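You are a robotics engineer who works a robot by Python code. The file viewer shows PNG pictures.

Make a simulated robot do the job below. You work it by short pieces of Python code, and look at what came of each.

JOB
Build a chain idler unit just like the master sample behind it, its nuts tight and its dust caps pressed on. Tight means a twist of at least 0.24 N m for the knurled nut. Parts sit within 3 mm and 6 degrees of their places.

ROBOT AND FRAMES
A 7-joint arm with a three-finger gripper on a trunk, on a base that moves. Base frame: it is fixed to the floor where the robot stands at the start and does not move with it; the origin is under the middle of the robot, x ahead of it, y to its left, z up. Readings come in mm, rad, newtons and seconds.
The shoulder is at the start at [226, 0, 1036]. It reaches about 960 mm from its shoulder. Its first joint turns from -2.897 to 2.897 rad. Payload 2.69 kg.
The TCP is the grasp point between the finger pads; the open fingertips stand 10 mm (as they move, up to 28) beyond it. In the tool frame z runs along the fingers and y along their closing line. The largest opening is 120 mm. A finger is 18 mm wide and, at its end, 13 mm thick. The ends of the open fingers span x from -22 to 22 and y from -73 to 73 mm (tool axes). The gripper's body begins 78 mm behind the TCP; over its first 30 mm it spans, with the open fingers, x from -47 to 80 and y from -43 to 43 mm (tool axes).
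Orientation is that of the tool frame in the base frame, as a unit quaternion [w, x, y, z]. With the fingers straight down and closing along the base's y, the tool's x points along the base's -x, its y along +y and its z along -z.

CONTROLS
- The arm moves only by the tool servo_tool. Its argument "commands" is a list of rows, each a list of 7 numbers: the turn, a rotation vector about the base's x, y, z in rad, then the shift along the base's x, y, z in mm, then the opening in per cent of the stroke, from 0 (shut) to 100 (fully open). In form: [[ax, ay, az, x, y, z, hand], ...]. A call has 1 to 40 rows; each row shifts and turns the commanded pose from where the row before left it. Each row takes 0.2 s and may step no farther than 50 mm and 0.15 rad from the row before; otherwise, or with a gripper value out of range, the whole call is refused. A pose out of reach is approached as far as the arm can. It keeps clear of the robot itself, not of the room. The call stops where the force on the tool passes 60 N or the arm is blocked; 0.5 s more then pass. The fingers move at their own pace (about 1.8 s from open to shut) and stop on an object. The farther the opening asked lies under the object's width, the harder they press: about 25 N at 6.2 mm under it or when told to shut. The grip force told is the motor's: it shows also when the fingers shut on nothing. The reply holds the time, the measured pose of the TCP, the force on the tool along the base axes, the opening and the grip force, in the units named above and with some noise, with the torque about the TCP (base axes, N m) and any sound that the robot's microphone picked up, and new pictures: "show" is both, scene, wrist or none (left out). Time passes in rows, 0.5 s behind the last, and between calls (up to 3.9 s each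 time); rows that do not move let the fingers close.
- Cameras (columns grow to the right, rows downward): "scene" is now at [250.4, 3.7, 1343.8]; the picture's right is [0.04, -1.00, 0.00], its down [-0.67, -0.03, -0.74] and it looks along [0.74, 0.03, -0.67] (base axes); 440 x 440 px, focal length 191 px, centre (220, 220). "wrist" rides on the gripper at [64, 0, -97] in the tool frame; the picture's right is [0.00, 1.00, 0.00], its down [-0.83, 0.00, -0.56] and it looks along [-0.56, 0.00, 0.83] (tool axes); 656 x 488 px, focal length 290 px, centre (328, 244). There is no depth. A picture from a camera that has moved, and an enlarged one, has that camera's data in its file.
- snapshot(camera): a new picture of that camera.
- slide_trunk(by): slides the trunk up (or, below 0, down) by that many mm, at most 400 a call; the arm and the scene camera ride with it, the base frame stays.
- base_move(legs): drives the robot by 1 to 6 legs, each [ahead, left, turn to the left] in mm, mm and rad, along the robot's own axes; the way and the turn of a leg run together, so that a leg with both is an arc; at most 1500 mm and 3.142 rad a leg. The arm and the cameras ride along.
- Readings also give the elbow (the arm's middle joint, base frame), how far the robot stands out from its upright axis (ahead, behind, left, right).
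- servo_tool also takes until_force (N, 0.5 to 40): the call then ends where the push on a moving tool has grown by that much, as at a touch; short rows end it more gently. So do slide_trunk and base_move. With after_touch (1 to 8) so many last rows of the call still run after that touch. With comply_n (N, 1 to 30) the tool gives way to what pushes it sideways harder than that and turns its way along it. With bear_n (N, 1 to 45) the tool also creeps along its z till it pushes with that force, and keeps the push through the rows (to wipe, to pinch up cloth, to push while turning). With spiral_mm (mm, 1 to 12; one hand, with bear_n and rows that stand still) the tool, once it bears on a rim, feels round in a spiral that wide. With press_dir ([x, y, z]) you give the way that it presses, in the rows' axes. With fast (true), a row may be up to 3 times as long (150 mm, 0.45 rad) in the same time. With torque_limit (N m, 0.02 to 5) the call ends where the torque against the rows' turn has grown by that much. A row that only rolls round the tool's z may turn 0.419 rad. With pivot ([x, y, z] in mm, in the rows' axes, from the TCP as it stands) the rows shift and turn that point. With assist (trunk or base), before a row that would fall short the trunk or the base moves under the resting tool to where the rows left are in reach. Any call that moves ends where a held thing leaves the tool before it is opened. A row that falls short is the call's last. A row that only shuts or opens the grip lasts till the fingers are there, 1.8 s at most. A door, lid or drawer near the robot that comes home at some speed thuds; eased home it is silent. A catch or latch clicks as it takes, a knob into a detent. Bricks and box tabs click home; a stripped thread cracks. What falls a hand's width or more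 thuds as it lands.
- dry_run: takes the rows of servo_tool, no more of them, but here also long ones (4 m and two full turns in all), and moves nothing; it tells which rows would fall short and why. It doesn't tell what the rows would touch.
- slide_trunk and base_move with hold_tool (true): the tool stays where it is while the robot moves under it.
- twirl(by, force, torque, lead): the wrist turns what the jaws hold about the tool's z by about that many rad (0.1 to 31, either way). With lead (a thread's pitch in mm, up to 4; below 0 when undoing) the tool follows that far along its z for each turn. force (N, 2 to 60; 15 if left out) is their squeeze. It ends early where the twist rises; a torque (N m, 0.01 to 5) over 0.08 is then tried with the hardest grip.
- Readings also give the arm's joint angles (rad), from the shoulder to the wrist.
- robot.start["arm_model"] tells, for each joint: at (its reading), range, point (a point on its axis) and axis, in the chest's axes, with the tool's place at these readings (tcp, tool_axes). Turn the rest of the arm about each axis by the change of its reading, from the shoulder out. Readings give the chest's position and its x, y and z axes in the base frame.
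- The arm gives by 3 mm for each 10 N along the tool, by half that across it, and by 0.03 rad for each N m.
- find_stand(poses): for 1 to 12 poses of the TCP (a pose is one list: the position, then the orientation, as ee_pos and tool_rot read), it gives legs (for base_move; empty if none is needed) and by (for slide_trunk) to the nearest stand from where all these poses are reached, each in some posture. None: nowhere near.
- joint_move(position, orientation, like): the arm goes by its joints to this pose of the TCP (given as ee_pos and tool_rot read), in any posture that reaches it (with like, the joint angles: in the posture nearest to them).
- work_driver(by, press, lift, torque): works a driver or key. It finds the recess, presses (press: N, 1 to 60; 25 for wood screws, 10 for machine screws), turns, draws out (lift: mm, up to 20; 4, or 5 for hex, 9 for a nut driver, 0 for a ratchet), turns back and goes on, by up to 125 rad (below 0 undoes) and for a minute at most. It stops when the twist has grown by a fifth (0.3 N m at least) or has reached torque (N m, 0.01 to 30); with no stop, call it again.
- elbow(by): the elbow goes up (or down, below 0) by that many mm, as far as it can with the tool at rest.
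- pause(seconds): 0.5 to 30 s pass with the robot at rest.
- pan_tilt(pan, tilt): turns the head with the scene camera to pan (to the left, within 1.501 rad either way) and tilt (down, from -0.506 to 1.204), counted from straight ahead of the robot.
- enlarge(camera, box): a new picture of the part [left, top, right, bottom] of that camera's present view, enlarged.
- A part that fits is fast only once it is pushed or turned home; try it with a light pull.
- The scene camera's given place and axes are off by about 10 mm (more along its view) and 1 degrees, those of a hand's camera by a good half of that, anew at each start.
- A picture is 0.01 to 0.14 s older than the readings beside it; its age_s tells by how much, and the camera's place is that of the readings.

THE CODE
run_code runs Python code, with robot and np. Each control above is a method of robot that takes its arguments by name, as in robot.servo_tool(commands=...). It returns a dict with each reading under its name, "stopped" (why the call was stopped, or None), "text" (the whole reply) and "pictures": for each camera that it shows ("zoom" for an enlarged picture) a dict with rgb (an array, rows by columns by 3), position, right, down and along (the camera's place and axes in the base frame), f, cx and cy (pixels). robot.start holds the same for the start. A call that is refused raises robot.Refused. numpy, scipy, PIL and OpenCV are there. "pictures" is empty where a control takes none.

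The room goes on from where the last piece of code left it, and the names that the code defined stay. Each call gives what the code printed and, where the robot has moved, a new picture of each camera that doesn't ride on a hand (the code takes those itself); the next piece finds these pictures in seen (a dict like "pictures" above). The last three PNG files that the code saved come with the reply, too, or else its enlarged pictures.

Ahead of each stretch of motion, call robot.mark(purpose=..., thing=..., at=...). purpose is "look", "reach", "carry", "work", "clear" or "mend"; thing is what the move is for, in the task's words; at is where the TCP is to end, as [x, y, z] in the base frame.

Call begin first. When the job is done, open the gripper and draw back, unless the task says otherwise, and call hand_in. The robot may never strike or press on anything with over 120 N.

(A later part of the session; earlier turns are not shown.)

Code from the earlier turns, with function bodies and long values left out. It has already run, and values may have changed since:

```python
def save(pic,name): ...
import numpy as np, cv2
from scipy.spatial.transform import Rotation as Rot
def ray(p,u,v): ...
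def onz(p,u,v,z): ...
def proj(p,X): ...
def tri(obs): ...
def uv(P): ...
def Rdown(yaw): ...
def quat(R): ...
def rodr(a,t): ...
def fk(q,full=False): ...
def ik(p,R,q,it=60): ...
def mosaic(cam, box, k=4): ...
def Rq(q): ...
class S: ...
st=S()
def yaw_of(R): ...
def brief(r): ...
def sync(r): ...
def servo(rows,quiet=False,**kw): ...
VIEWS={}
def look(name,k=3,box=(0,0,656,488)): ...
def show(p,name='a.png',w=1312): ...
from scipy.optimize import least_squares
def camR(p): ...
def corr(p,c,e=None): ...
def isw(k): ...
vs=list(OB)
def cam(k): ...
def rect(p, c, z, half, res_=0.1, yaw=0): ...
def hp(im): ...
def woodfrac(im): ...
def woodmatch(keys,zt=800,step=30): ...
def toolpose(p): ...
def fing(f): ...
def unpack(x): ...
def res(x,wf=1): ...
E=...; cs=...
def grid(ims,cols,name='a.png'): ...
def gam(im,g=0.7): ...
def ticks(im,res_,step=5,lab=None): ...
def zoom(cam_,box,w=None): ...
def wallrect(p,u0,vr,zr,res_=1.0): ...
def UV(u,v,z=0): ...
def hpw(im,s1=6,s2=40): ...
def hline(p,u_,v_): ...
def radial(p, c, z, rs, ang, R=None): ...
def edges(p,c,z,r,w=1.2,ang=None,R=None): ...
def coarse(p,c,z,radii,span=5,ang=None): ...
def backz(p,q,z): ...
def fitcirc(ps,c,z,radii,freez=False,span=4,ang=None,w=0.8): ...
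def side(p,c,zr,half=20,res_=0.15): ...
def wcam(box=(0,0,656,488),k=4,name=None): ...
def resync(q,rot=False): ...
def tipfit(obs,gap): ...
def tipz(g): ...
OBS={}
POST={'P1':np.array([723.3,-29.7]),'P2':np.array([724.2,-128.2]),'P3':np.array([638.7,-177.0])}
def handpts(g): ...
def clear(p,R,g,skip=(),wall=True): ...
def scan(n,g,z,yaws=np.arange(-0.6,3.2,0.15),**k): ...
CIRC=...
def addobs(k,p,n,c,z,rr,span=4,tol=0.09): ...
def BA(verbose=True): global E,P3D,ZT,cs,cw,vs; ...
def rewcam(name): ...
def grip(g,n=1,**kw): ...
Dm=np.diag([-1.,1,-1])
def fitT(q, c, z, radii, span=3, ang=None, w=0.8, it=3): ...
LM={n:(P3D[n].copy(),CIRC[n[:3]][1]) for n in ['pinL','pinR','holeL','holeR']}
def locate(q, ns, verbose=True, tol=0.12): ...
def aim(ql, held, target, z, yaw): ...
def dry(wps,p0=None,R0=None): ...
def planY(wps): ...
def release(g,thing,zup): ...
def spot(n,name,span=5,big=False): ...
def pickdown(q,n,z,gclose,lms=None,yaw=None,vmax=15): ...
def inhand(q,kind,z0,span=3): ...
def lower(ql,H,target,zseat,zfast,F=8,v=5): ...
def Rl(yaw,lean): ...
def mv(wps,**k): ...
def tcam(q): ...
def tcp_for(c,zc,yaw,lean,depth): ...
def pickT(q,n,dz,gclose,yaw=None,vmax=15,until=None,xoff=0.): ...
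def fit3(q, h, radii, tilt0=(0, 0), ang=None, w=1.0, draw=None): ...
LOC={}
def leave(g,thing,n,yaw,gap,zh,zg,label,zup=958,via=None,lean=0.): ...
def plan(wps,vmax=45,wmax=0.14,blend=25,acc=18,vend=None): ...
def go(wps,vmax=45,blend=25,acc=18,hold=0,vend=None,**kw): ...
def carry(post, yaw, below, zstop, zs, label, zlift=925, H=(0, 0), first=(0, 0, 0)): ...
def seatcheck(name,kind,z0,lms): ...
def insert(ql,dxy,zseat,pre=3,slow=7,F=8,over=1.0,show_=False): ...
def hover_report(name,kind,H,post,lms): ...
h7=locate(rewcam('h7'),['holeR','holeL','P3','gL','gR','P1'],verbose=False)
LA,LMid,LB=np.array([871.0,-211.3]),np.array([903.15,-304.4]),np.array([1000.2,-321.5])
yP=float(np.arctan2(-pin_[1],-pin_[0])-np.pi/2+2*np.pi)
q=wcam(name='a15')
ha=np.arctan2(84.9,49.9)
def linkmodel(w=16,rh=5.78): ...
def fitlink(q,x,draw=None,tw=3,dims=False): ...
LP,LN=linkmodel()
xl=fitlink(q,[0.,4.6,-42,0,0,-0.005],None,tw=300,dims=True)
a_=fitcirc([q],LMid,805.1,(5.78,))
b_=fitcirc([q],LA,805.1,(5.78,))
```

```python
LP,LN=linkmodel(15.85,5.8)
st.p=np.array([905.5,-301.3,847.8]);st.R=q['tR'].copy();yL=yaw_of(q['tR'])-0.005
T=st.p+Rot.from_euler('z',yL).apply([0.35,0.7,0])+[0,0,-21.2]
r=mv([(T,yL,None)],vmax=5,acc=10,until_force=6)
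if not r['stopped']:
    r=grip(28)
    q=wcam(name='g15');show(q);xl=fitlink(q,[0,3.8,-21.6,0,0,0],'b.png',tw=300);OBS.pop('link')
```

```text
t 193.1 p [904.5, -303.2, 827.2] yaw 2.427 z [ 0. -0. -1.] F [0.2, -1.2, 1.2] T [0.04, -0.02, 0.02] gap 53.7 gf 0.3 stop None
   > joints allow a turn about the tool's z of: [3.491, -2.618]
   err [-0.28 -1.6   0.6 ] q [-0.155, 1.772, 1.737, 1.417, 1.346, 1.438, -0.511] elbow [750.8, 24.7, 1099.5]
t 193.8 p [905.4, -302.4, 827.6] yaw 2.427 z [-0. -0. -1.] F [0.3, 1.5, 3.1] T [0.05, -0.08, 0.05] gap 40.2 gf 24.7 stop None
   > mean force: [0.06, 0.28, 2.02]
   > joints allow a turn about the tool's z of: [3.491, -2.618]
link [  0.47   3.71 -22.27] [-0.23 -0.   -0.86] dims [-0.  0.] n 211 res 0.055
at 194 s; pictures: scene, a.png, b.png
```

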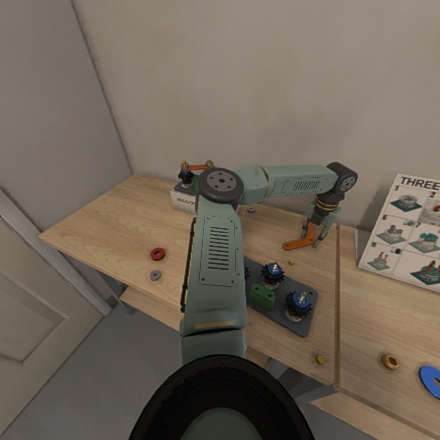

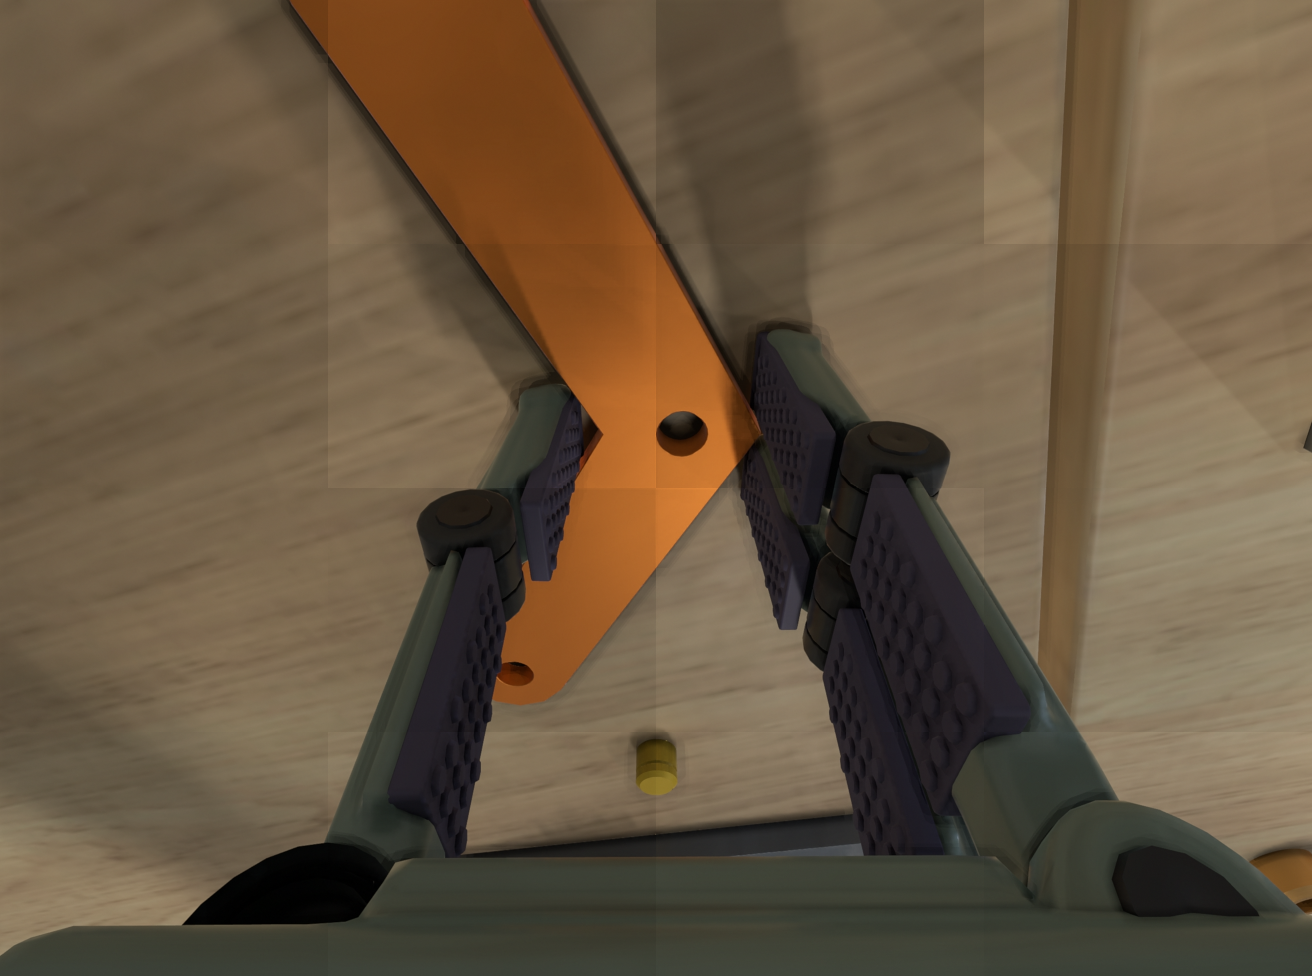

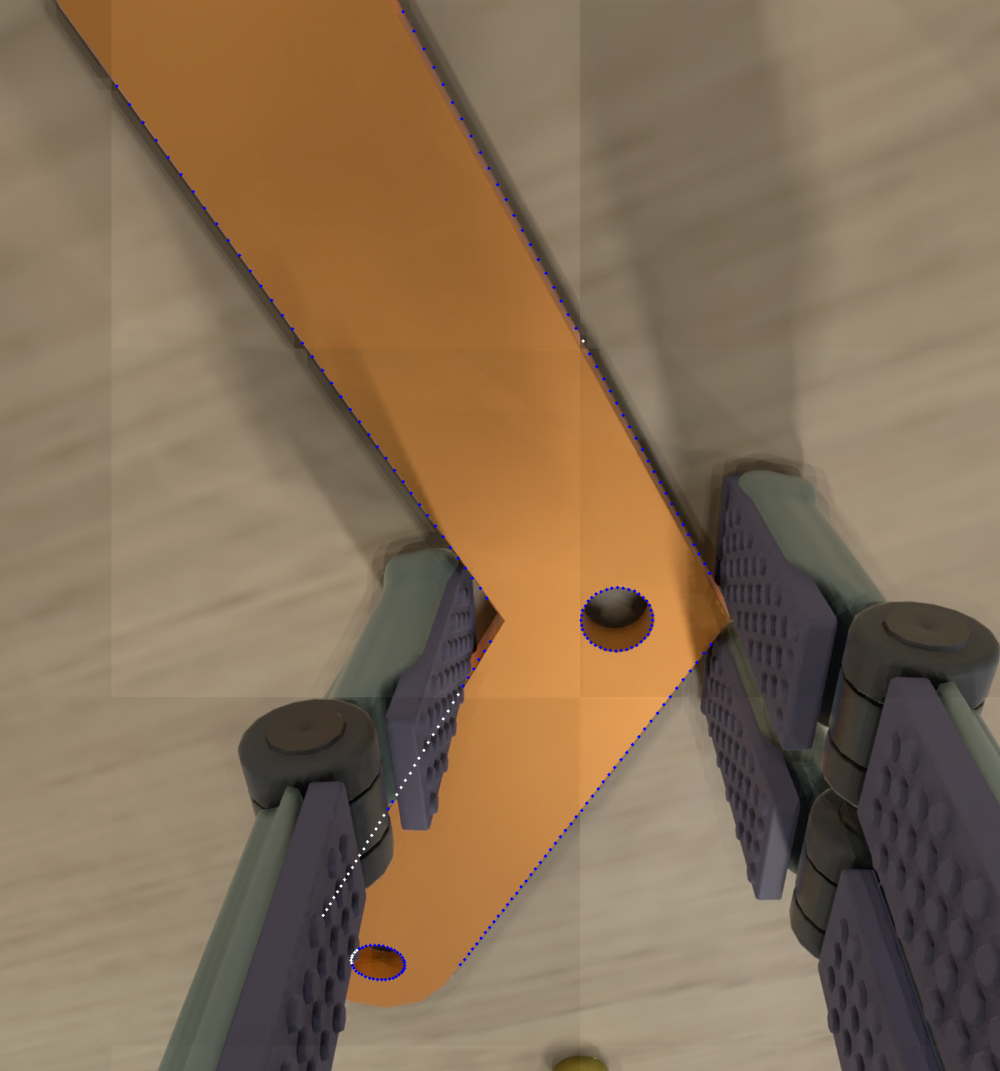

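```python
TP=POST['P2']-Rot.from_euler('z',yP).apply([xl[0],xl[1],0])[:2];x_,y_=st.p[:2]
robot.mark(purpose='carry',thing='orange link onto the three studs',at=[float(TP[0]),float(TP[1]),913])
r=mv([([x_,y_,900],None,None),([x_-25,y_+24,982],st.yaw+0.25,None),([TP[0],TP[1],982],yP+0.001,None),([TP[0],TP[1],955],None,None)],vmax=36,acc=13,blend=25,vend=10)
q=wcam(name='h15');show(q);xh=fitlink(q,xl,'b.png',tw=3);x_=fitlink(rewcam('g15'),xl,None,tw=3)
```

```text
t 198.4 p [721.3, -126.0, 954.0] yaw -2.094 z [ 0.  0. -1.] F [-0.1, -0.1, -1.4] T [0.03, -0.05, -0.02] gap 40.2 gf 24.9 stop None
   > joints allow a turn about the tool's z of: [5.585, -0.524]
   err [ 0.3  -0.25 -1.  ] q [-0.822, 1.899, 1.246, 2.224, 1.119, 1.618, -2.508] elbow [647.5, 228.3, 1160.9]
link [  0.58   3.82 -22.35] [-3.7   1.37 -4.97] dims [0. 0.] n 181 res 0.052
link [  0.69   3.84 -22.68] [-12.09   3.11  -2.2 ] dims [-0.  0.] n 213 res 0.049
at 198 s; pictures: scene, a.png, b.png
```

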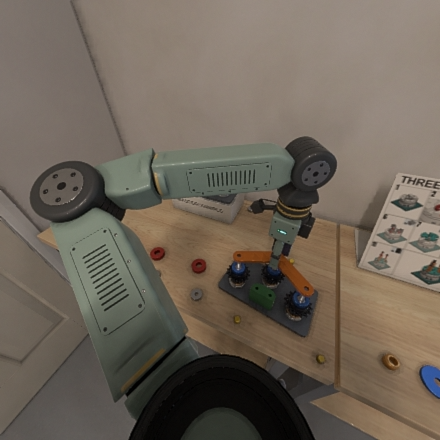

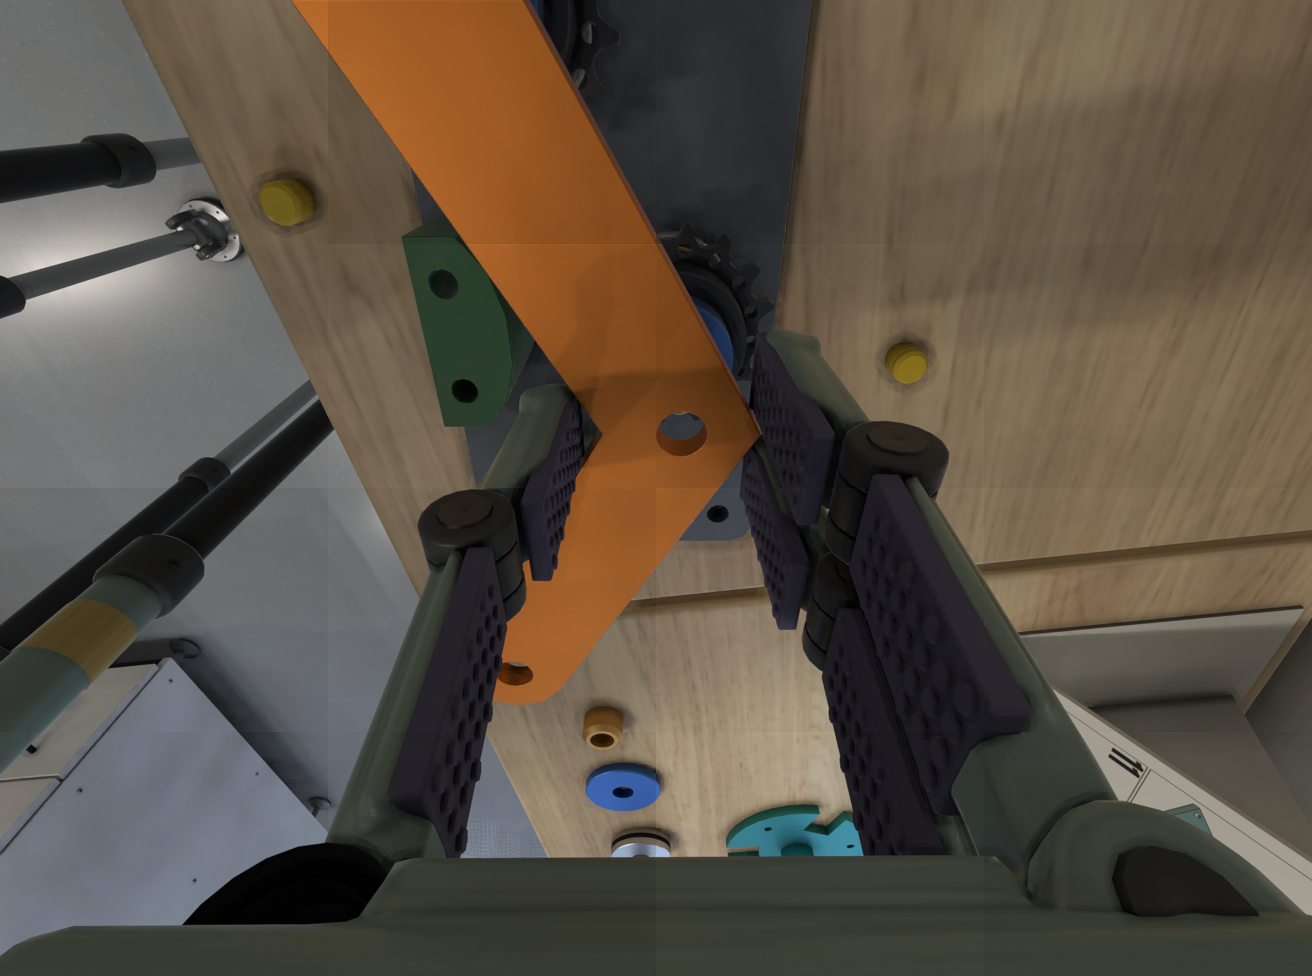

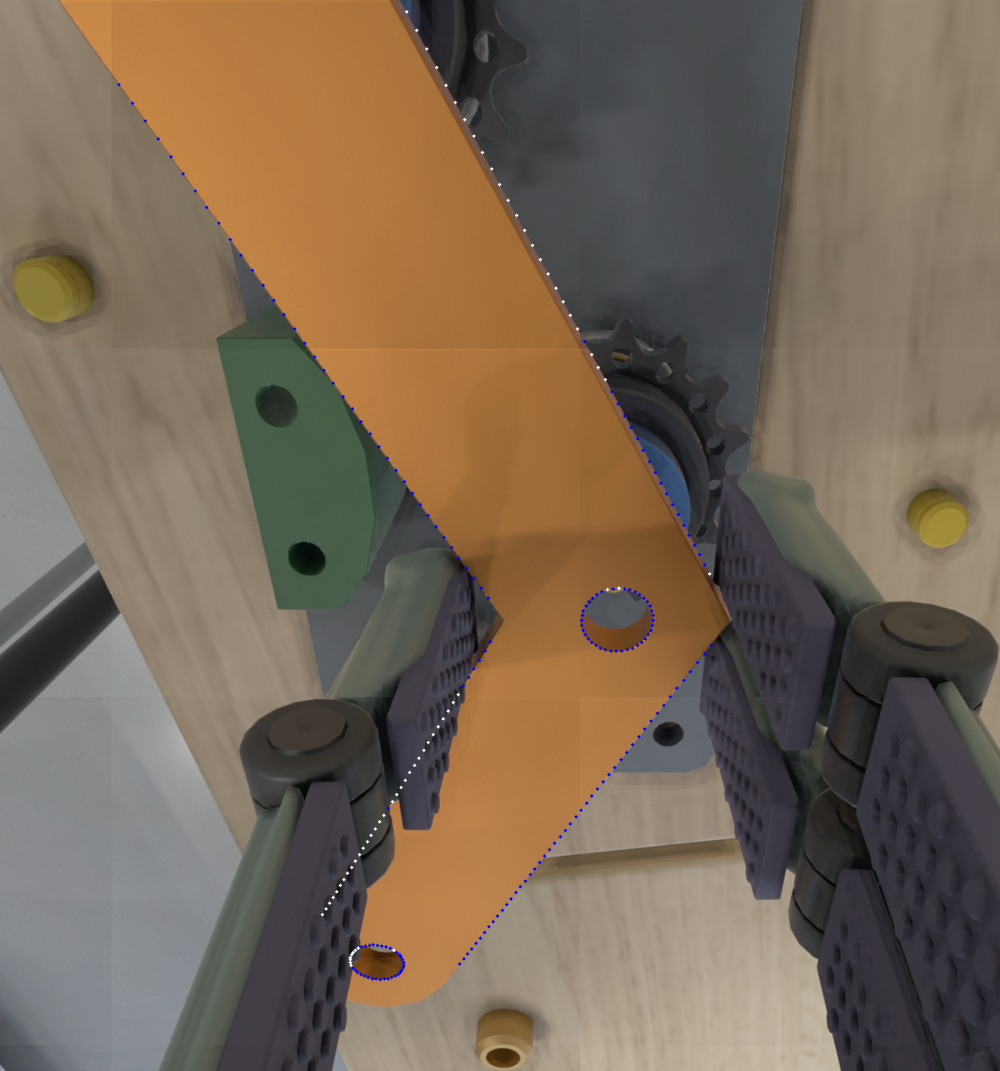

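```python
for n,ks in {'cap1':['h1','s1','h2','h3','s3'],'cap2':['h2','h5','s5','s6']}.items():
    c_,r_,e=fitcirc([LOC[k] for k in ks],LM[n][0] if n=='cap1' else (801.2,-208.9),811.5,(6.65,),True,span=0 if n=='cap1' else 1.5,w=0.5);print(n,c_,r_,e);LM[n]=(c_,(float(r_[0]),))
# the guide's holes as they really stand
for n,ks in {'gL':['h5','s5','h6'],'gR':['h5','s5','h6']}.items():
    c_,r_,e=fitcirc([LOC[k] for k in ks]+[h7],LM[n][0],865.3,(4.45,),True,span=1.5);print(n,c_,r_,e,LM[n][0])
ql=locate(q,['gL','gR','holeR','cap1','cap2'],tol=0.15)
def linkerr(ql,x):
    Hs=np.array([(0,0,0),(84.9,-49.9,0),(-84.9,-49.9,0)])@Rot.from_rotvec(x[3:6]).as_matrix().T+x[:3]
    W=ql['tp']+Hs@(ql['tR']@Dm).T;Pp=np.array([POST['P2'],POST['P3'],POST['P1']]);D=Pp-W[:,:2]
    rr=W[:,:2]-ql['tp'][:2];A=np.zeros((6,3));A[0::2,0]=1;A[1::2,1]=1;A[0::2,2]=-rr[:,1];A[1::2,2]=rr[:,0]
    s=np.linalg.lstsq(A,D.ravel(),rcond=None)[0];print('holes z',W[:,2],'miss',D.round(2).tolist(),'-> shift',s[:2],'turn %.4f'%s[2]);return s
s_=linkerr(ql,xh);s2=linkerr(ql,xl)
```

```text
cap1 [613.79 -27.28 811.34] [6.71] 0.09985145903995907
cap2 [ 800.25 -208.63  811.52] [6.63] 0.1579286451234636
gL [670.71 -76.58 865.72] [4.46] 0.10661021097798962 [670.58 -76.71 865.3 ]
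gR [ 652.86 -108.07  865.06] [4.47] 0.06656892023588945 [ 652.72 -107.93  865.3 ]
   gL [-0.93 -0.42] [4.5] 0.042 
   gR [-0.93 -0.5 ] [4.45] 0.037 
   holeR [-1.33 -0.98] [5.44] 0.051 
   cap1 [-1.21 -0.08] [6.53] 0.126 
   cap2 [-0.31 -1.74] [6.41] 0.11 
   pose [ 720.95 -124.45  954.22] shift [ 0.47  0.4  -1.22] tilt [4.26 2.71] yaw -2.0913 res 1.79
holes z [931.88 931.45 932.44] miss [[-0.08, -1.2], [0.26, -1.71], [-0.59, -1.18]] -> shift [-0.05 -1.22] turn 0.0058
holes z [931.96 931.47 932.23] miss [[-0.04, -1.36], [0.09, -1.52], [-0.14, -1.34]] -> shift [-0.01 -1.36] turn 0.0017
at 198 s; pictures: none, as the robot has not moved
```

```python
g=st.g/1.2;dz=931.95-7.9-883.2+0.8
steps=[3,4,4,3,2.5,2.5,2.5,2.5];rest=dz-sum(steps)-1.5;steps+=[rest/4]*4+[1.5]
rows=[[0,0,0,0,0,-float(s),g] for s in steps];rows[0][2:5]=[0.003,-0.05,-1.25]
r=servo(rows,until_force=8)
if r['stopped']: sync(r)
else: st.p=ql['tp']+[-0.05,-1.25,-dz]
q=wcam(name='s15');show(q);xs=fitlink(q,xh,None,tw=3);ql=locate(q,['gL','gR','holeR','cap2','tP2','tP3'],tol=0.15,verbose=False);linkerr(ql,xs)
z=zoom('scene',(220,235,320,335));save(z,'b.png')
```

```text
t 201.4 p [720.5, -126.4, 914.5] yaw -2.094 z [ 0.  0. -1.] F [-0.2, 0.1, 0.3] T [0.09, 0.01, 0.04] gap 40.2 gf 24.9 stop None
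   > joints allow a turn about the tool's z of: [5.585, -0.524]
link [  0.49   3.8  -22.21] [-0.38 -0.06 -3.68] dims [-0.  0.] n 154 res 0.05
holes z [891.67 891.49 891.94] miss [[0.35, -0.57], [0.56, -0.86], [0.1, -0.55]] -> shift [ 0.38 -0.58] turn 0.0032
at 201 s; pictures: scene, a.png, b.png
```

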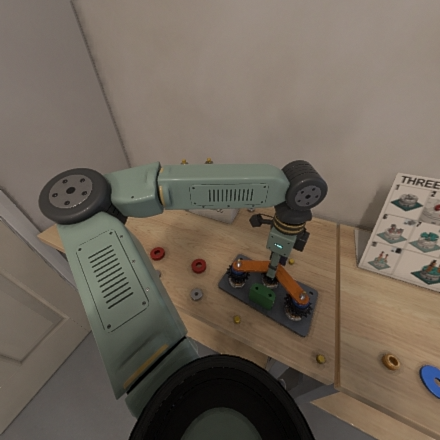

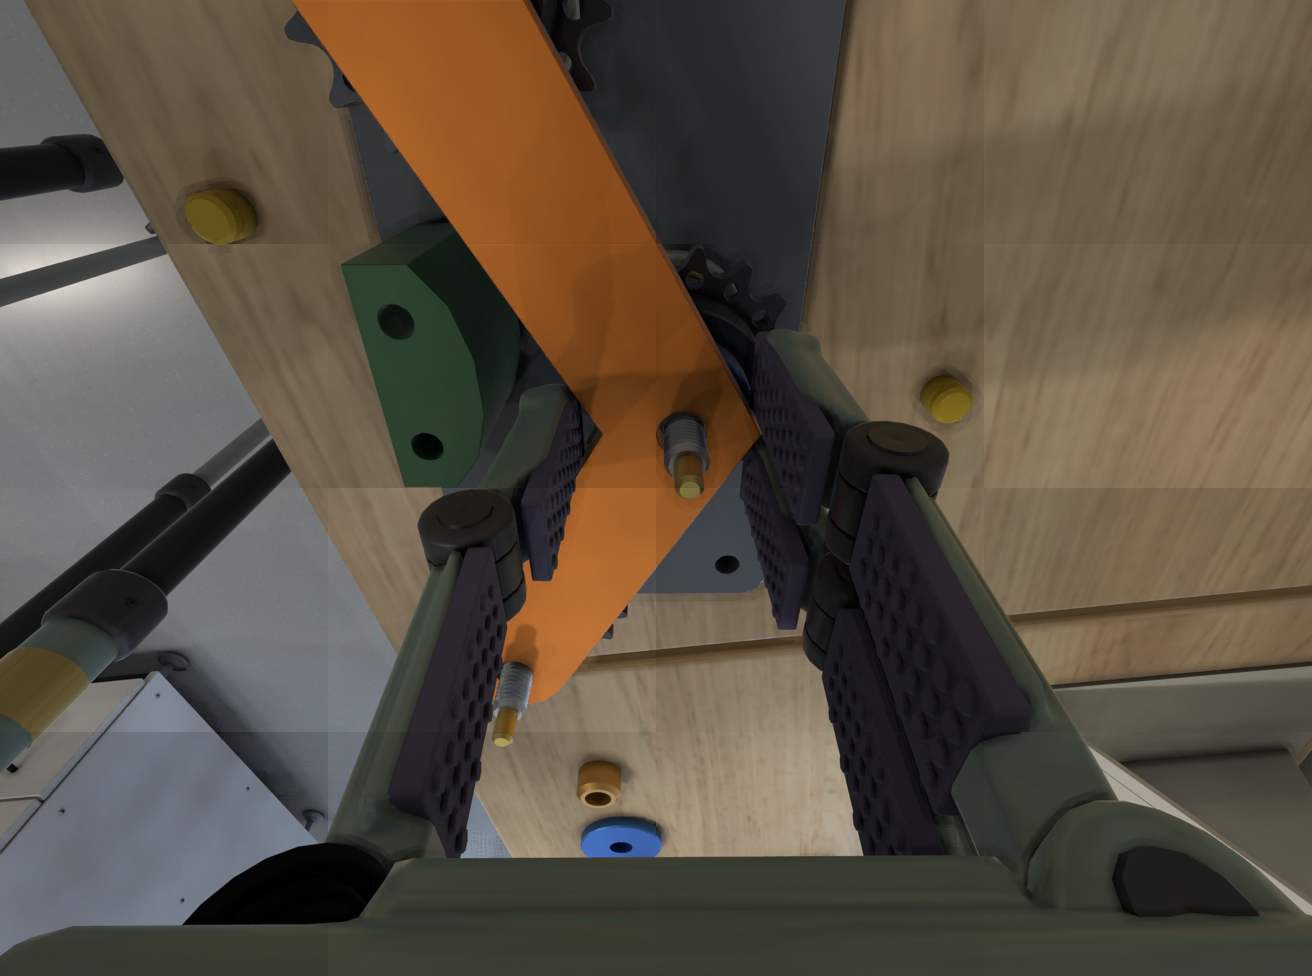

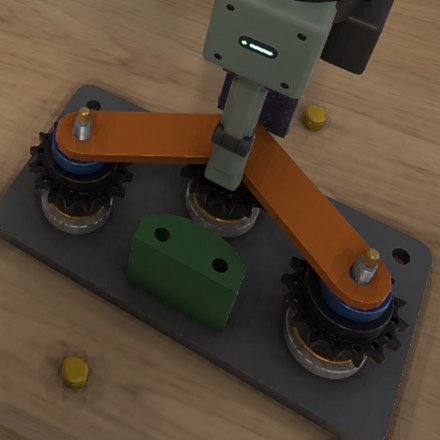

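```python
s9=locate(rewcam('s9'),['holeR','P2','gL','gR','P3'],verbose=False);s8=locate(rewcam('s8'),['holeR','holeL','P3','gL','gR','P1'],verbose=False)
def sidef(p,c,zr,rad,half=8,res_=0.04):
    d=np.array(c[:2])-p['position'][:2];d/=np.linalg.norm(d);return side(p,np.array(c[:2])-d*rad,zr,half,res_)
ims=[sidef(p,POST[n],(880,916),rad) for p,n,rad in [(s9,'P3',4.9),(s8,'P3',4.9),(LOC['s2'],'P2',0)]]
grid(ims,3)
for im in ims[:2]:
    s_=im[int((916-900)/.04):int((916-885)/.04),190:198].astype(float).mean((1,2));s_-=cv2.GaussianBlur(s_[:,None],(0,0),40)[:,0]
    F=np.abs(np.fft.rfft(s_*np.hanning(len(s_)),8192));fr=np.fft.rfftfreq(8192,0.04);m_=(fr>0.25)&(fr<1.6);print('pitch',1/fr[m_][F[m_].argmax()])
OBS['nutB']=(677.6,88.6,16,809.3);OBS['nutA']=(736.3,227.5,16,809.3);OBS['nutC']=(1075.2,-97.0,16,809.3)
for n in POST: OBS['top'+n]=(*POST[n],18,891.5)
scan('nutB',46,829,np.arange(3.0,4.8,0.3));scan('nutA',46,829,np.arange(1.5,4.8,0.4))
```

```text
pitch 1.4962557077625571
pitch 1.517037037037037
nutB [(3.0, 40.2, 'sprP1'), (3.3, 42.2, 'sprP1'), (3.6, 42.5, 'redB'), (3.9, 33.7, 'redB'), (4.2, 29.8, 'redB'), (4.5, 31.9, 'redB')]
nutA [(1.5, 22.9, 'redA'), (1.9, 23.2, 'redA'), (2.3, 25.6, 'redA'), (2.7, 36.2, 'redA'), (3.1, 48.8, 'redA'), (3.5, 37.5, 'redA'), (3.9, 25.7, 'redA'), (4.3, 17.9, 'redA'), (4.7, 22.2, 'redA')]
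at 201 s; pictures: a.png
```

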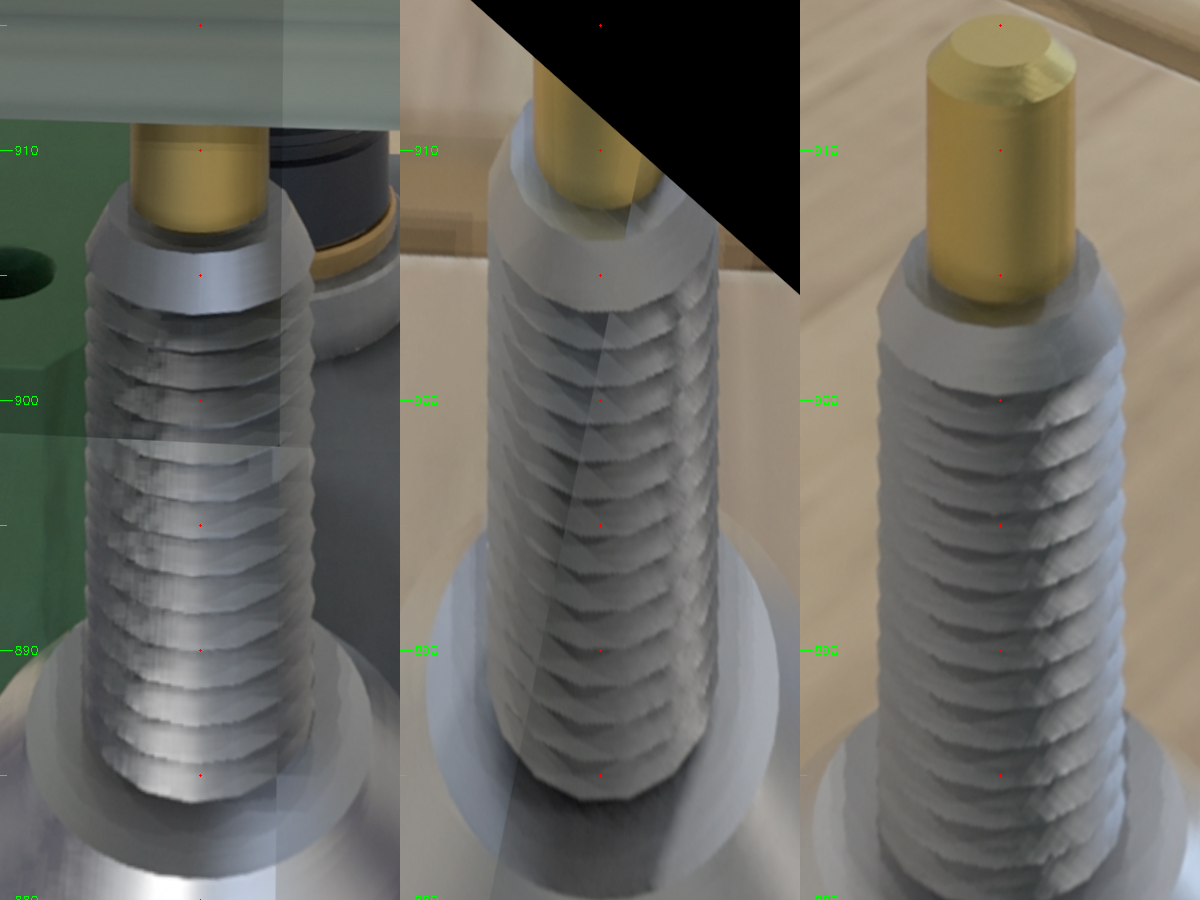

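```python
CIRC['nut']=(808.65,(15.92,5.33))
r=leave(52,'orange link on the studs','nutB',3.9,46,850,829,'first knurled nut',zup=968,via=np.array(OBS['nutB'][:2])+[1,-4])
q,c,ok=spot('nutB','a16');show(q)
grid([ticks(gam(rect(q,c,808.65,20,0.06)),0.06,step=1)],1,'b.png')
```

```text
t 204.3 p [677.7, 87.4, 849.5] yaw -2.382 z [-0. -0. -1.] F [0.2, -0.8, -0.1] T [0.0, -0.02, -0.03] gap 46.5 gf 0.1 stop None
   > joints allow a turn about the tool's z of: [4.712, -1.222]
   err [ 0.1 -1.2 -0.5] q [-1.541, 1.632, 1.419, 2.485, 1.41, 1.613, -1.707] elbow [439.3, 360.1, 1064.9]
spot nutB [676.78  87.17 808.65] [15.8   5.32] 0.096 moved [-0.82 -1.43] rel [ -0.97  -0.29 -40.28] tilt [-2.84 -4.36] OK
at 204 s; pictures: scene, a.png, b.png
```

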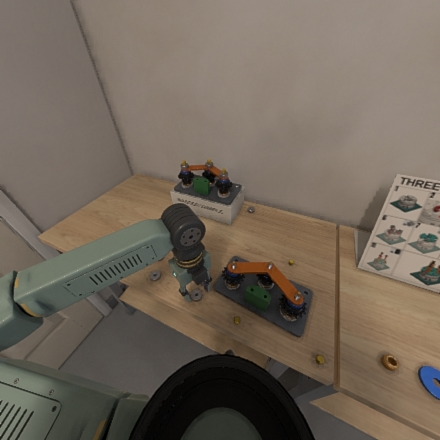

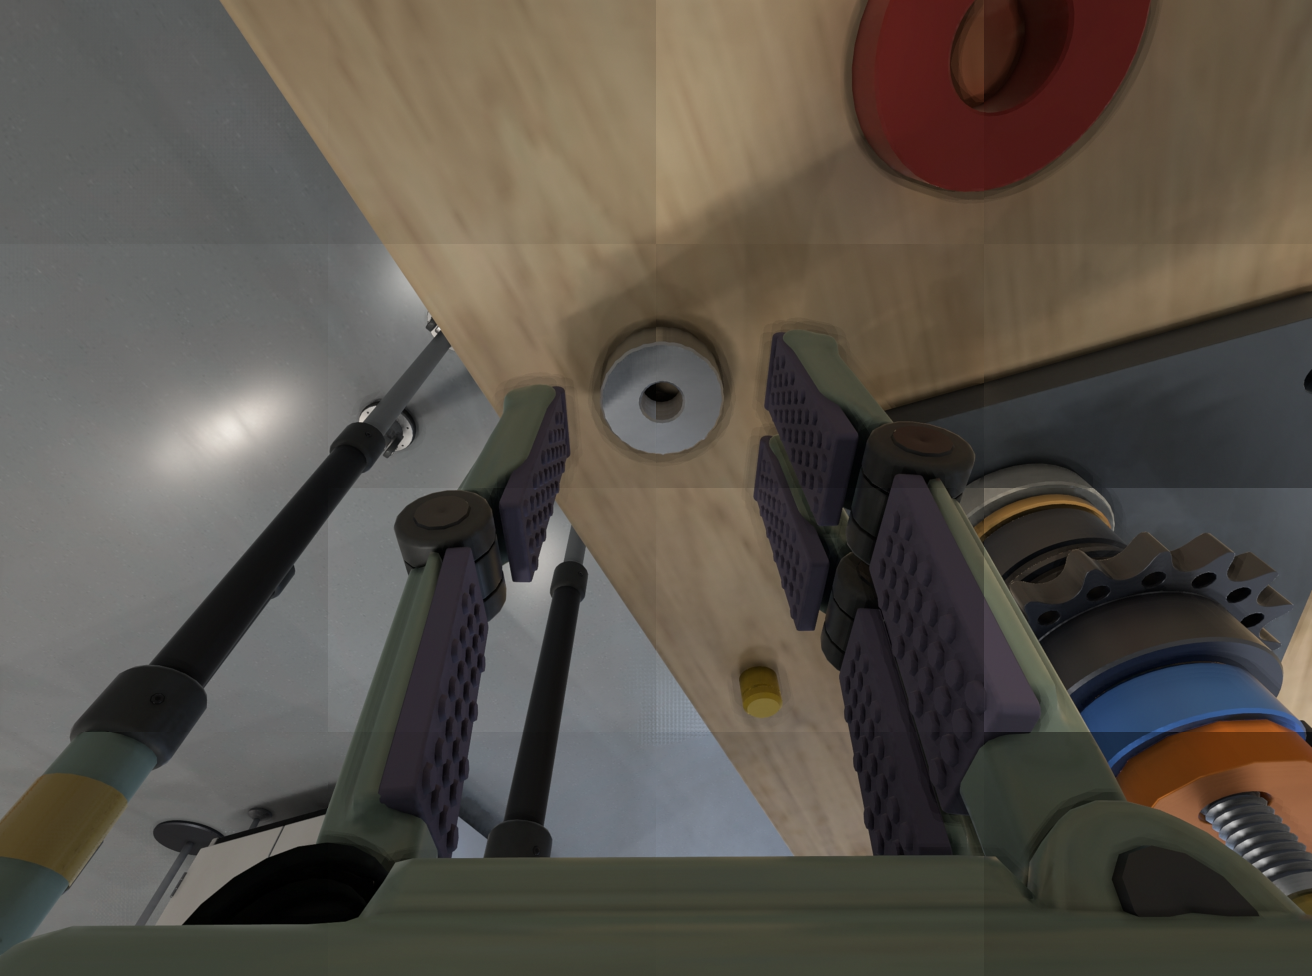

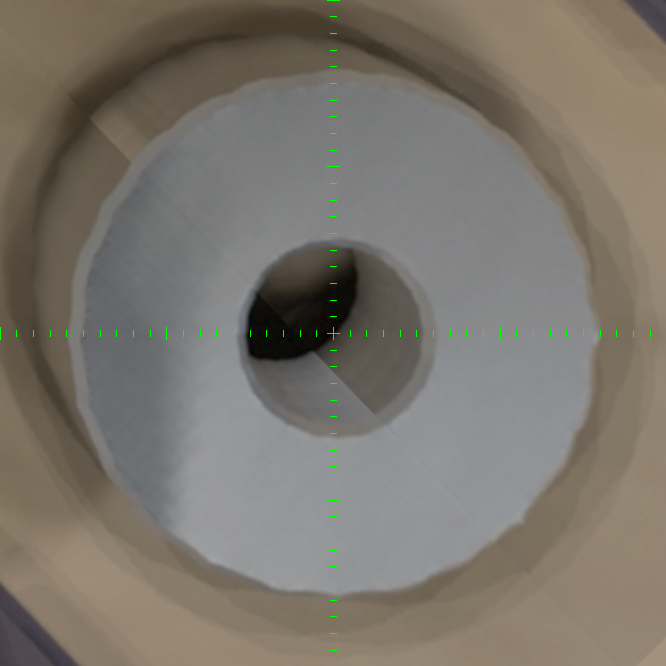

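```python
CIRC['nut']=(808.65,(15.88,5.32))
c,r=pickT(q,'nutB',20.0,25,vmax=5,until=6)
if not r['stopped']:
    q=wcam(box=(164,122,492,366),name='g16');H=inhand(q,'nut',-20)
    if 28<r['finger_gap']<33 and np.linalg.norm(H-[0,0,-20.3])<3:
        r=carry('P3',3.7,11.3-H[2],920,936,'first knurled nut onto the right stud',zlift=905,H=H)
        q,ql,H,d=hover_report('h16','nut',H,'P3',['holeR','gL','gR','cap2','cap3','tP2','tP3'])
        locate(q,['holeR','gL','gR','cap2','cap3','tP2','tP3'])
```

```text
hand [677.73  88.03 849.6 ] z by size 849.89 part [676.53  87.5  808.65] rel [ -1.2   -0.53 -40.95] 0.091
t 205.7 p [677.3, 86.8, 829.3] yaw -2.392 z [ 0.01  0.01 -1.  ] F [-0.1, 0.0, 0.0] T [0.0, 0.0, 0.02] gap 46.5 gf 0.1 stop None
   > joints allow a turn about the tool's z of: [4.712, -1.222]
   err [ 0.77 -0.7   0.65] q [-1.541, 1.616, 1.484, 2.503, 1.482, 1.588, -1.71] elbow [440.5, 362.3, 1054.6]
t 206.9 p [677.1, 86.9, 829.5] yaw -2.392 z [ 0.01  0.01 -1.  ] F [0.0, 0.6, -0.3] T [-0.01, 0.03, -0.01] gap 31.1 gf 19.6 stop None
   > mean force: [-0.04, 0.19, -0.04]
   > joints allow a turn about the tool's z of: [4.712, -1.222]
in hand [  0.27   0.46 -20.82] [15.88  5.35] 0.078
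t 209.8 p [637.0, -178.3, 954.5] yaw -2.590 z [ 0.01  0.   -1.  ] F [-0.3, 1.1, -0.4] T [0.03, 0.0, 0.0] gap 31.1 gf 19.0 stop None
   > joints allow a turn about the tool's z of: [5.411, -0.698]
   err [-1.56 -1.91  2.38] q [-0.66, 1.923, 1.183, 2.367, 1.058, 1.574, -2.325] elbow [677.8, 182.5, 1173.8]
in hand [  0.45   0.53 -21.4 ] [15.88  5.63] 0.101
no landmarks
hand [ 638.01 -177.19  954.13] tilt [6.55 0.5 ] | bore [ 638.05 -177.87  932.73] [ 637.88 -178.34  931.91] ring tilt [-45.09 -30.08] 0.118 | corr [0.53 0.95] [0.7  1.42]
   holeR [ 2.16 -1.87] [5.26] 0.288 SKIP
   gL [-2.51  2.69] [4.5] 0.236 SKIP
   gR [1.27 2.88] [4.44] 0.252 SKIP
   cap3 [-0.06 -0.25] [6.41] 0.146 SKIP
   tP3 [-2.38 -1.56] [1.9] 0.189 SKIP
no landmarks
at 210 s; pictures: scene, a.png
```

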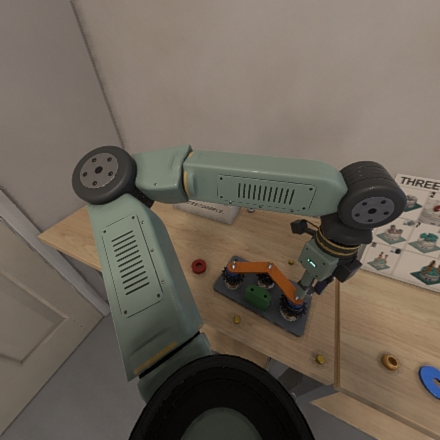

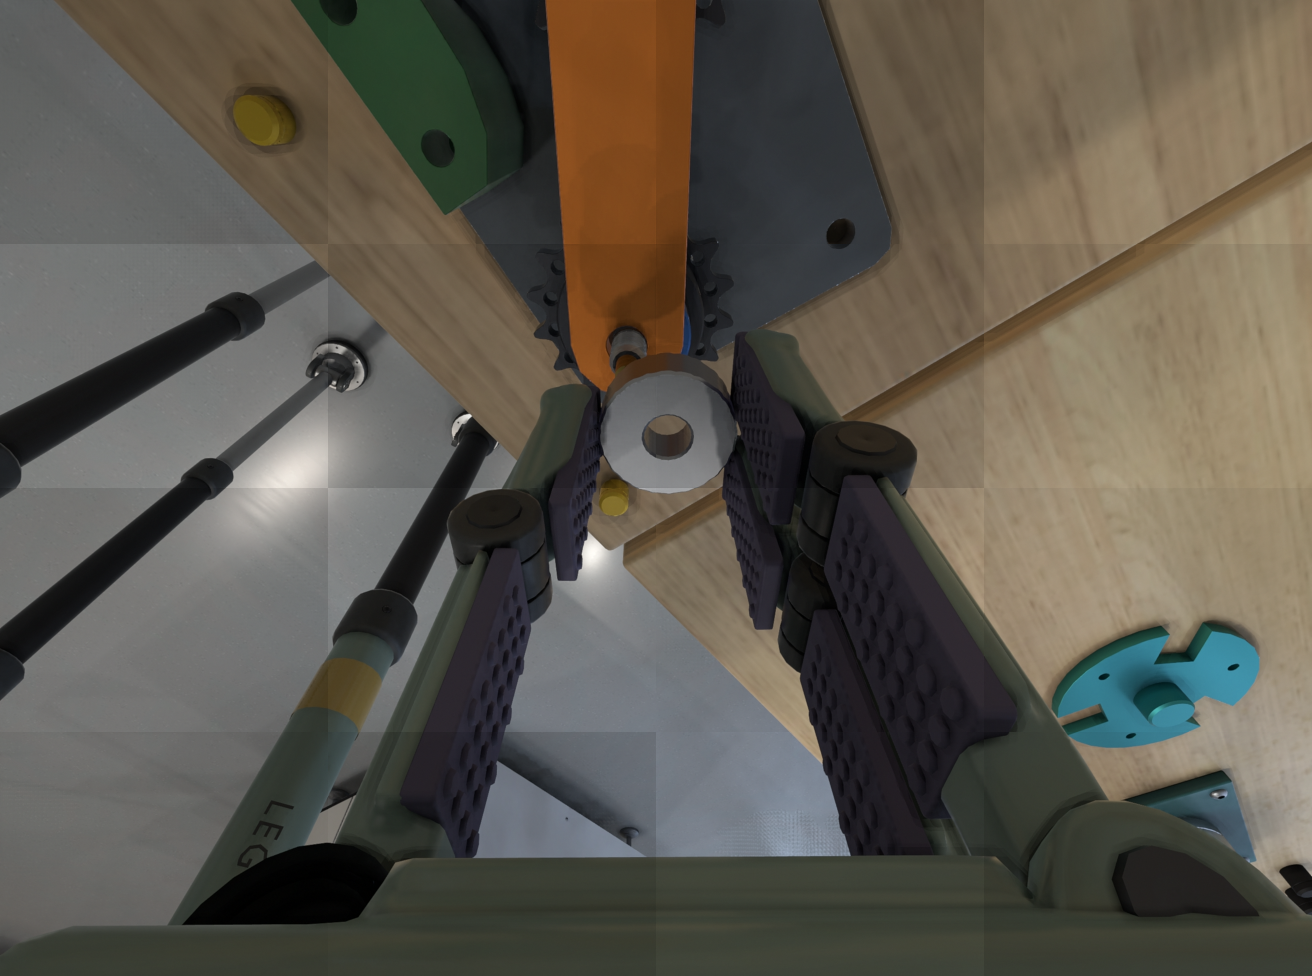

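```python
sv=(st.p.copy(),st.R.copy(),st.g)
st.p=np.array([720.9,-125.7,912.9]);st.R=Rdown(yP);st.g=52
rows,_,_,_=plan([([720.9,-125.7,968],yP,52),([678.6,84.6,905],3.9,46),([677.6,88.6,850],3.9,46)],blend=28)
p=st.p.copy();R=st.R.copy();keep=dict(OBS)
OBS={'P1':(*POST['P1'],3,914.4)}
for row in rows:
    for k in range(5):
        p=p+np.array(row[3:6])/5;R=Rot.from_rotvec(np.array(row[:3])/5).as_matrix()@R;cl=clear(p,R,row[6]*1.2)
        if cl[0]<5: print(p,cl)
OBS=keep;st.p,st.R,st.g=sv
m5=mosaic('scene',[176,220,352,396],5);VIEWS['m5']=m5;c5=corr(m5,cs,E[vs.index('m3')]);save(m5,'a.png')
```

```text
[700.76 -25.59 938.01] (1.5, 'P1')
[699.11 -17.38 935.55] (-1.2, 'P1')
[697.46  -9.18 933.09] (-1.3, 'P1')
[695.81  -0.98 930.64] (-0.5, 'P1')
at 210 s; pictures: a.png
```

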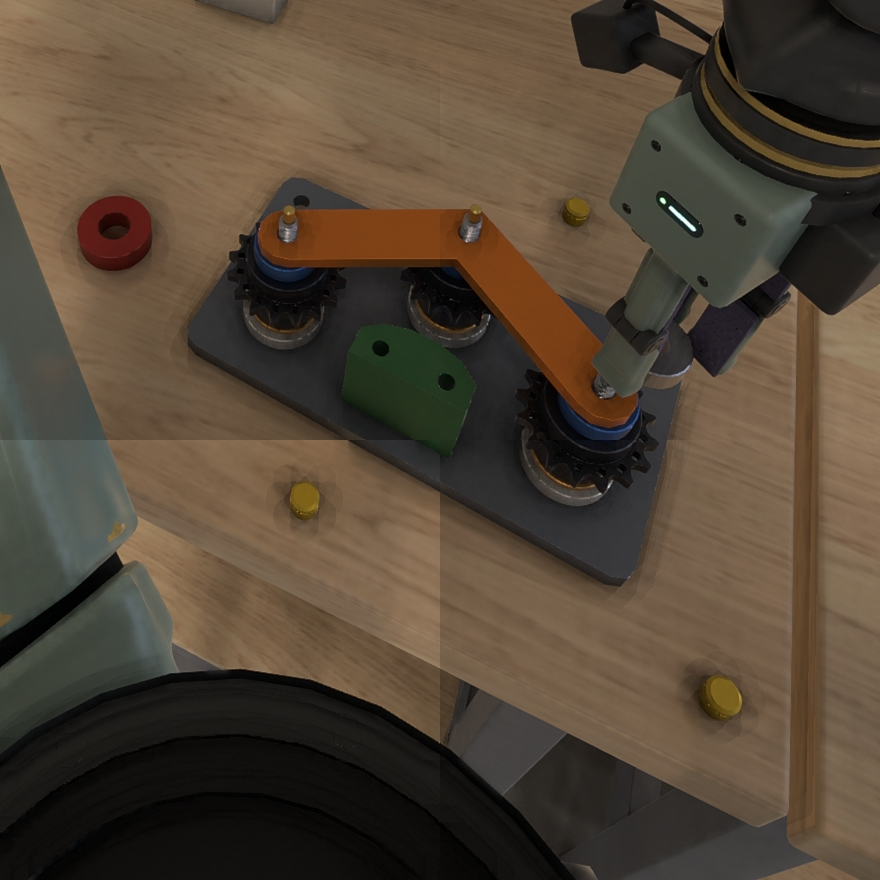

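```python
qs_=locate(q,['cap1','cap3'],tol=0.2)
obs={}
for n,(u_,v_) in {'holeR':(841,233),'gR':(438,148)}.items():
    P=onz(qs_,2*u_,2*v_,LM[n][0][2]);c_,r_,e=fitcirc([qs_],P,P[2],LM[n][1],span=2);print(n,c_,r_,e,c_-LM[n][0]);obs['w'+n]=(LM[n][0][:2],c_[:2])
for n,(u_,v_) in {'holeL':(301,201),'gL':(380,348),'gR':(446,381)}.items():
    P=onz(c5,u_,v_,LM[n][0][2]);c_,r_,e=fitcirc([c5],P,P[2],LM[n][1],span=2);print('scene',n,c_,r_,e,c_-LM[n][0]);obs['s'+n]=(LM[n][0][:2],c_[:2])
print('scene redB',fitcirc([c5],LM['redB'][0],812.65,(23.95,10.26))[0]-LM['redB'][0],'cap1',fitcirc([c5],LM['cap1'][0],811.4,(6.7,))[0]-LM['cap1'][0])
def rigid(A,B):
    A=np.array(A);B=np.array(B);a=A-A.mean(0);b=B-B.mean(0);t_=np.arctan2((a[:,0]*b[:,1]-a[:,1]*b[:,0]).sum(),(a*b).sum())
    R=np.array([[np.cos(t_),-np.sin(t_)],[np.sin(t_),np.cos(t_)]]);return R,B.mean(0)-R@A.mean(0),t_
R2,t2,a2_=rigid([o[0] for o in obs.values()],[o[1] for o in obs.values()])
print('turn',a2_,[ (k,(R2@o[0]+t2-o[1]).round(2)) for k,o in obs.items()],{n:R2@POST[n]+t2-POST[n] for n in POST})
```

```text
cap1 [-0.89 -1.23] [6.82] 0.14 
   cap3 [-0.06 -0.25] [6.41] 0.146 
   pose [ 639.05 -176.6   955.36] shift [1.04 0.59 1.23] tilt [6.6  0.59] yaw -2.5855 res 0.59
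holeR [ 694.45 -225.93  809.38] [5.52] 0.03354028827950106 [ 2.48 12.49  0.  ]
gR [651.2  -96.06 865.3 ] [4.53] 0.05694819463330436 [-1.52 11.87  0.  ]
scene holeL [799.46 -27.49 809.2 ] [5.46] 0.1285571520099298 [-3.84 16.71  0.  ]
scene gL [668.24 -64.32 865.3 ] [4.3] 0.06393351036000094 [-2.33 12.39  0.  ]
scene gR [651.27 -96.22 865.3 ] [4.28] 0.07342103697187774 [-1.46 11.71  0.  ]
scene redB [-0.06  0.1   0.  ] cap1 [-1.    1.13  0.06]
turn 0.032011951460409034 [('wholeR', array([0.14, 0.54])), ('wgR', array([-0.02, -0.17])), ('sholeL', array([ 0.18, -0.22])), ('sgL', array([-0.21, -0.14])), ('sgR', array([-0.08, -0.01]))] {'P1': array([-4.09, 13.91]), 'P2': array([-0.93, 13.99]), 'P3': array([ 0.68, 11.28])}
at 210 s; pictures: none, as the robot has not moved
```

```python
def moveplate(R2,t2):
    for n in POST: POST[n]=R2@POST[n]+t2
    for n in ['pinL','pinR','holeL','holeR','P1','P2','P3','gL','gR','tP1','tP2','tP3']:
        P=LM[n][0].copy();P[:2]=R2@P[:2]+t2;LM[n]=(P,LM[n][1])
    for n in list(OBS):
        if n[-2:] in POST or n.startswith('green'): OBS[n]=(*(R2@np.array(OBS[n][:2])+t2),*OBS[n][2:])
moveplate(R2,t2)
for n in POST: OBS[n]=(*POST[n],5,914.4)
for i,f_ in enumerate((0.25,0.5,0.75)):
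    for n in ('P1','P3'): OBS['link%d%s'%(i,n)]=(*(POST[n]*f_+POST['P2']*(1-f_)),17,891.5)
for n in ['cap1','cap2','cap3']: OBS[n]=(*LM[n][0][:2],7.5,811.5)
print({k:np.round(v,0).tolist() for k,v in OBS.items()})
class Near(Exception): pass
st.skip=();st.margin=4
def check(rows):
    p=st.p.copy();R=st.R.copy();best=(1e9,None,None);g0=st.g
    for row in rows:
        n=max(1,int(max(np.linalg.norm(row[3:6])/5,np.linalg.norm(row[:3])/0.08)))
        for k in range(n):
            p=p+np.array(row[3:6])/n;R=Rot.from_rotvec(np.array(row[:3])/n).as_matrix()@R
            cl=clear(p,R,row[6]*1.2,st.skip)
            if cl[0]<best[0]: best=(*cl,p.round(0))
    print('   least clearance',best)
    if best[0]<st.margin: raise Near(str(best))
def go(wps,vmax=45,blend=25,acc=18,hold=0,vend=None,**kw):
    rows,p,R,g=plan(wps,vmax=vmax,blend=blend,acc=acc,vend=vend);check(rows)
    rows+=[[0,0,0,0,0,0,rows[-1][6]]]*hold
    r=servo(rows,**kw);st.g=g
    if r['stopped']: sync(r)
    else: st.p,st.R=p,R
    print('   err',np.array(r['ee_pos'])-p,'q',r['joint angles'],'elbow',r['elbow'])
    return r
ql=locate(q,['holeR','gR','cap1','cap3'],tol=0.16)
H=np.array([0.3,0.48,-20.9])
T=aim(ql,H,POST['P3'],908.5+11.3+20.9,st.yaw)
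robot.mark(purpose='mend',thing='first knurled nut: over to the shifted right stud',at=[float(a) for a in T])
st.skip=('P3',);gg=st.g;st.g=31
rows,p_,R_,_=plan([([T[0],T[1],954],st.yaw,None),(T,None,None)],vmax=5,acc=4,blend=3);check(rows);st.g=gg
for row in rows: row[6]=gg/1.2
r=servo(rows,until_force=5)
if r['stopped']: sync(r)
else: st.p,st.R=p_,R_
q,ql,H2,d=hover_report('h16b','nut',H,'P3',['holeR','gL','gR','tP3']);locate(q,['holeR','gL','gR','tP3','cap1','cap3'])
```

```text
{'cap1': [614.0, -27.0, 8.0, 812.0], 'cap2': [800.0, -209.0, 8.0, 812.0], 'cap3': [537.0, -215.0, 8.0, 812.0], 'nutA': [736.0, 228.0, 16.0, 809.0], 'nutC': [1075.0, -97.0, 16.0, 809.0], 'redA': [819.0, 244.0, 24.0, 813.0], 'redB': [774.0, 94.0, 24.0, 813.0], 'P1': [719.0, -16.0, 5.0, 914.0], 'P3': [639.0, -166.0, 5.0, 914.0], 'mRs': [1053.0, 20.0, 35.0, 948.0], 'mR': [1053.0, 20.0, 23.0, 1007.0], 'mLs': [1118.0, 178.0, 35.0, 948.0], 'mL': [1118.0, 178.0, 23.0, 1007.0], 'mMs': [1130.0, 80.0, 35.0, 948.0], 'mM': [1130.0, 80.0, 23.0, 1007.0], 'green0': [670.0, -67.0, 16.0, 866.0], 'green1': [662.0, -82.0, 16.0, 866.0], 'green2': [654.0, -97.0, 16.0, 866.0], 'washP1': [719.0, -16.0, 24.0, 819.0], 'sprP1': [719.0, -16.0, 35.0, 857.0], 'colP1': [719.0, -16.0, 23.0, 873.0], 'P2': [723.0, -114.0, 5.0, 914.0], 'washP2': [723.0, -114.0, 24.0, 819.0], 'sprP2': [723.0, -114.0, 35.0, 858.0], 'colP2': [723.0, -114.0, 23.0, 873.0], 'sprP3': [639.0, -166.0, 35.0, 858.0], 'colP3': [639.0, -166.0, 23.0, 873.0], 'topP1': [719.0, -16.0, 18.0, 892.0], 'topP2': [723.0, -114.0, 18.0, 892.0], 'topP3': [639.0, -166.0, 18.0, 892.0], 'link0P1': [722.0, -89.0, 17.0, 892.0], 'link0P3': [702.0, -127.0, 17.0, 892.0], 'link1P1': [721.0, -65.0, 17.0, 892.0], 'link1P3': [681.0, -140.0, 17.0, 892.0], 'link2P1': [720.0, -40.0, 17.0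, 892.0], 'link2P3': [660.0, -153.0, 17.0, 892.0]}
   holeR [-1.15 -0.64] [5.49] 0.031 
   gR [-0.85 -0.7 ] [4.5] 0.05 
   cap1 [-0.89 -1.23] [6.82] 0.14 
   cap3 [-0.06 -0.25] [6.41] 0.146 
   pose [ 639.05 -176.72  954.87] shift [1.03 0.47 0.74] tilt [6.49 2.  ] yaw -2.5849 res 1.85
   least clearance (21.2, 'link2P3', array([ 639., -165.,  941.]))
t 211.3 p [639.1, -166.6, 939.9] yaw -2.589 z [-0. -0. -1.] F [0.2, 0.2, -0.6] T [-0.04, 0.03, 0.02] gap 31.1 gf 19.5 stop None
   > joints allow a turn about the tool's z of: [5.411, -0.698]
in hand [  0.58   0.69 -21.5 ] [15.88  5.53] 0.108
hand [ 640.68 -165.12  939.58] tilt [-3.66  1.68] | bore [ 640.48 -165.98  918.07] [ 640.04 -166.13  917.15] ring tilt [ -3.48 -27.53] 0.127 | corr [-1.23  0.34] [-0.79  0.49]
   holeR [-0.74 -0.74] [5.52] 0.033 
   gL [-0.6  -0.33] [4.5] 0.054 
   gR [-0.69 -0.46] [4.52] 0.064 
   tP3 [-0.9  -0.63] [2.07] 0.018 
   cap1 [-0.54  0.9 ] [6.47] 0.116 
   cap3 [-0.49 -0.4 ] [6.32] 0.087 SKIP
   pose [ 640.73 -165.05  939.57] shift [ 0.69  0.56 -0.48] tilt [-4.06  0.26] yaw -2.5821 res 5.87
at 211 s; pictures: scene, a.png
```

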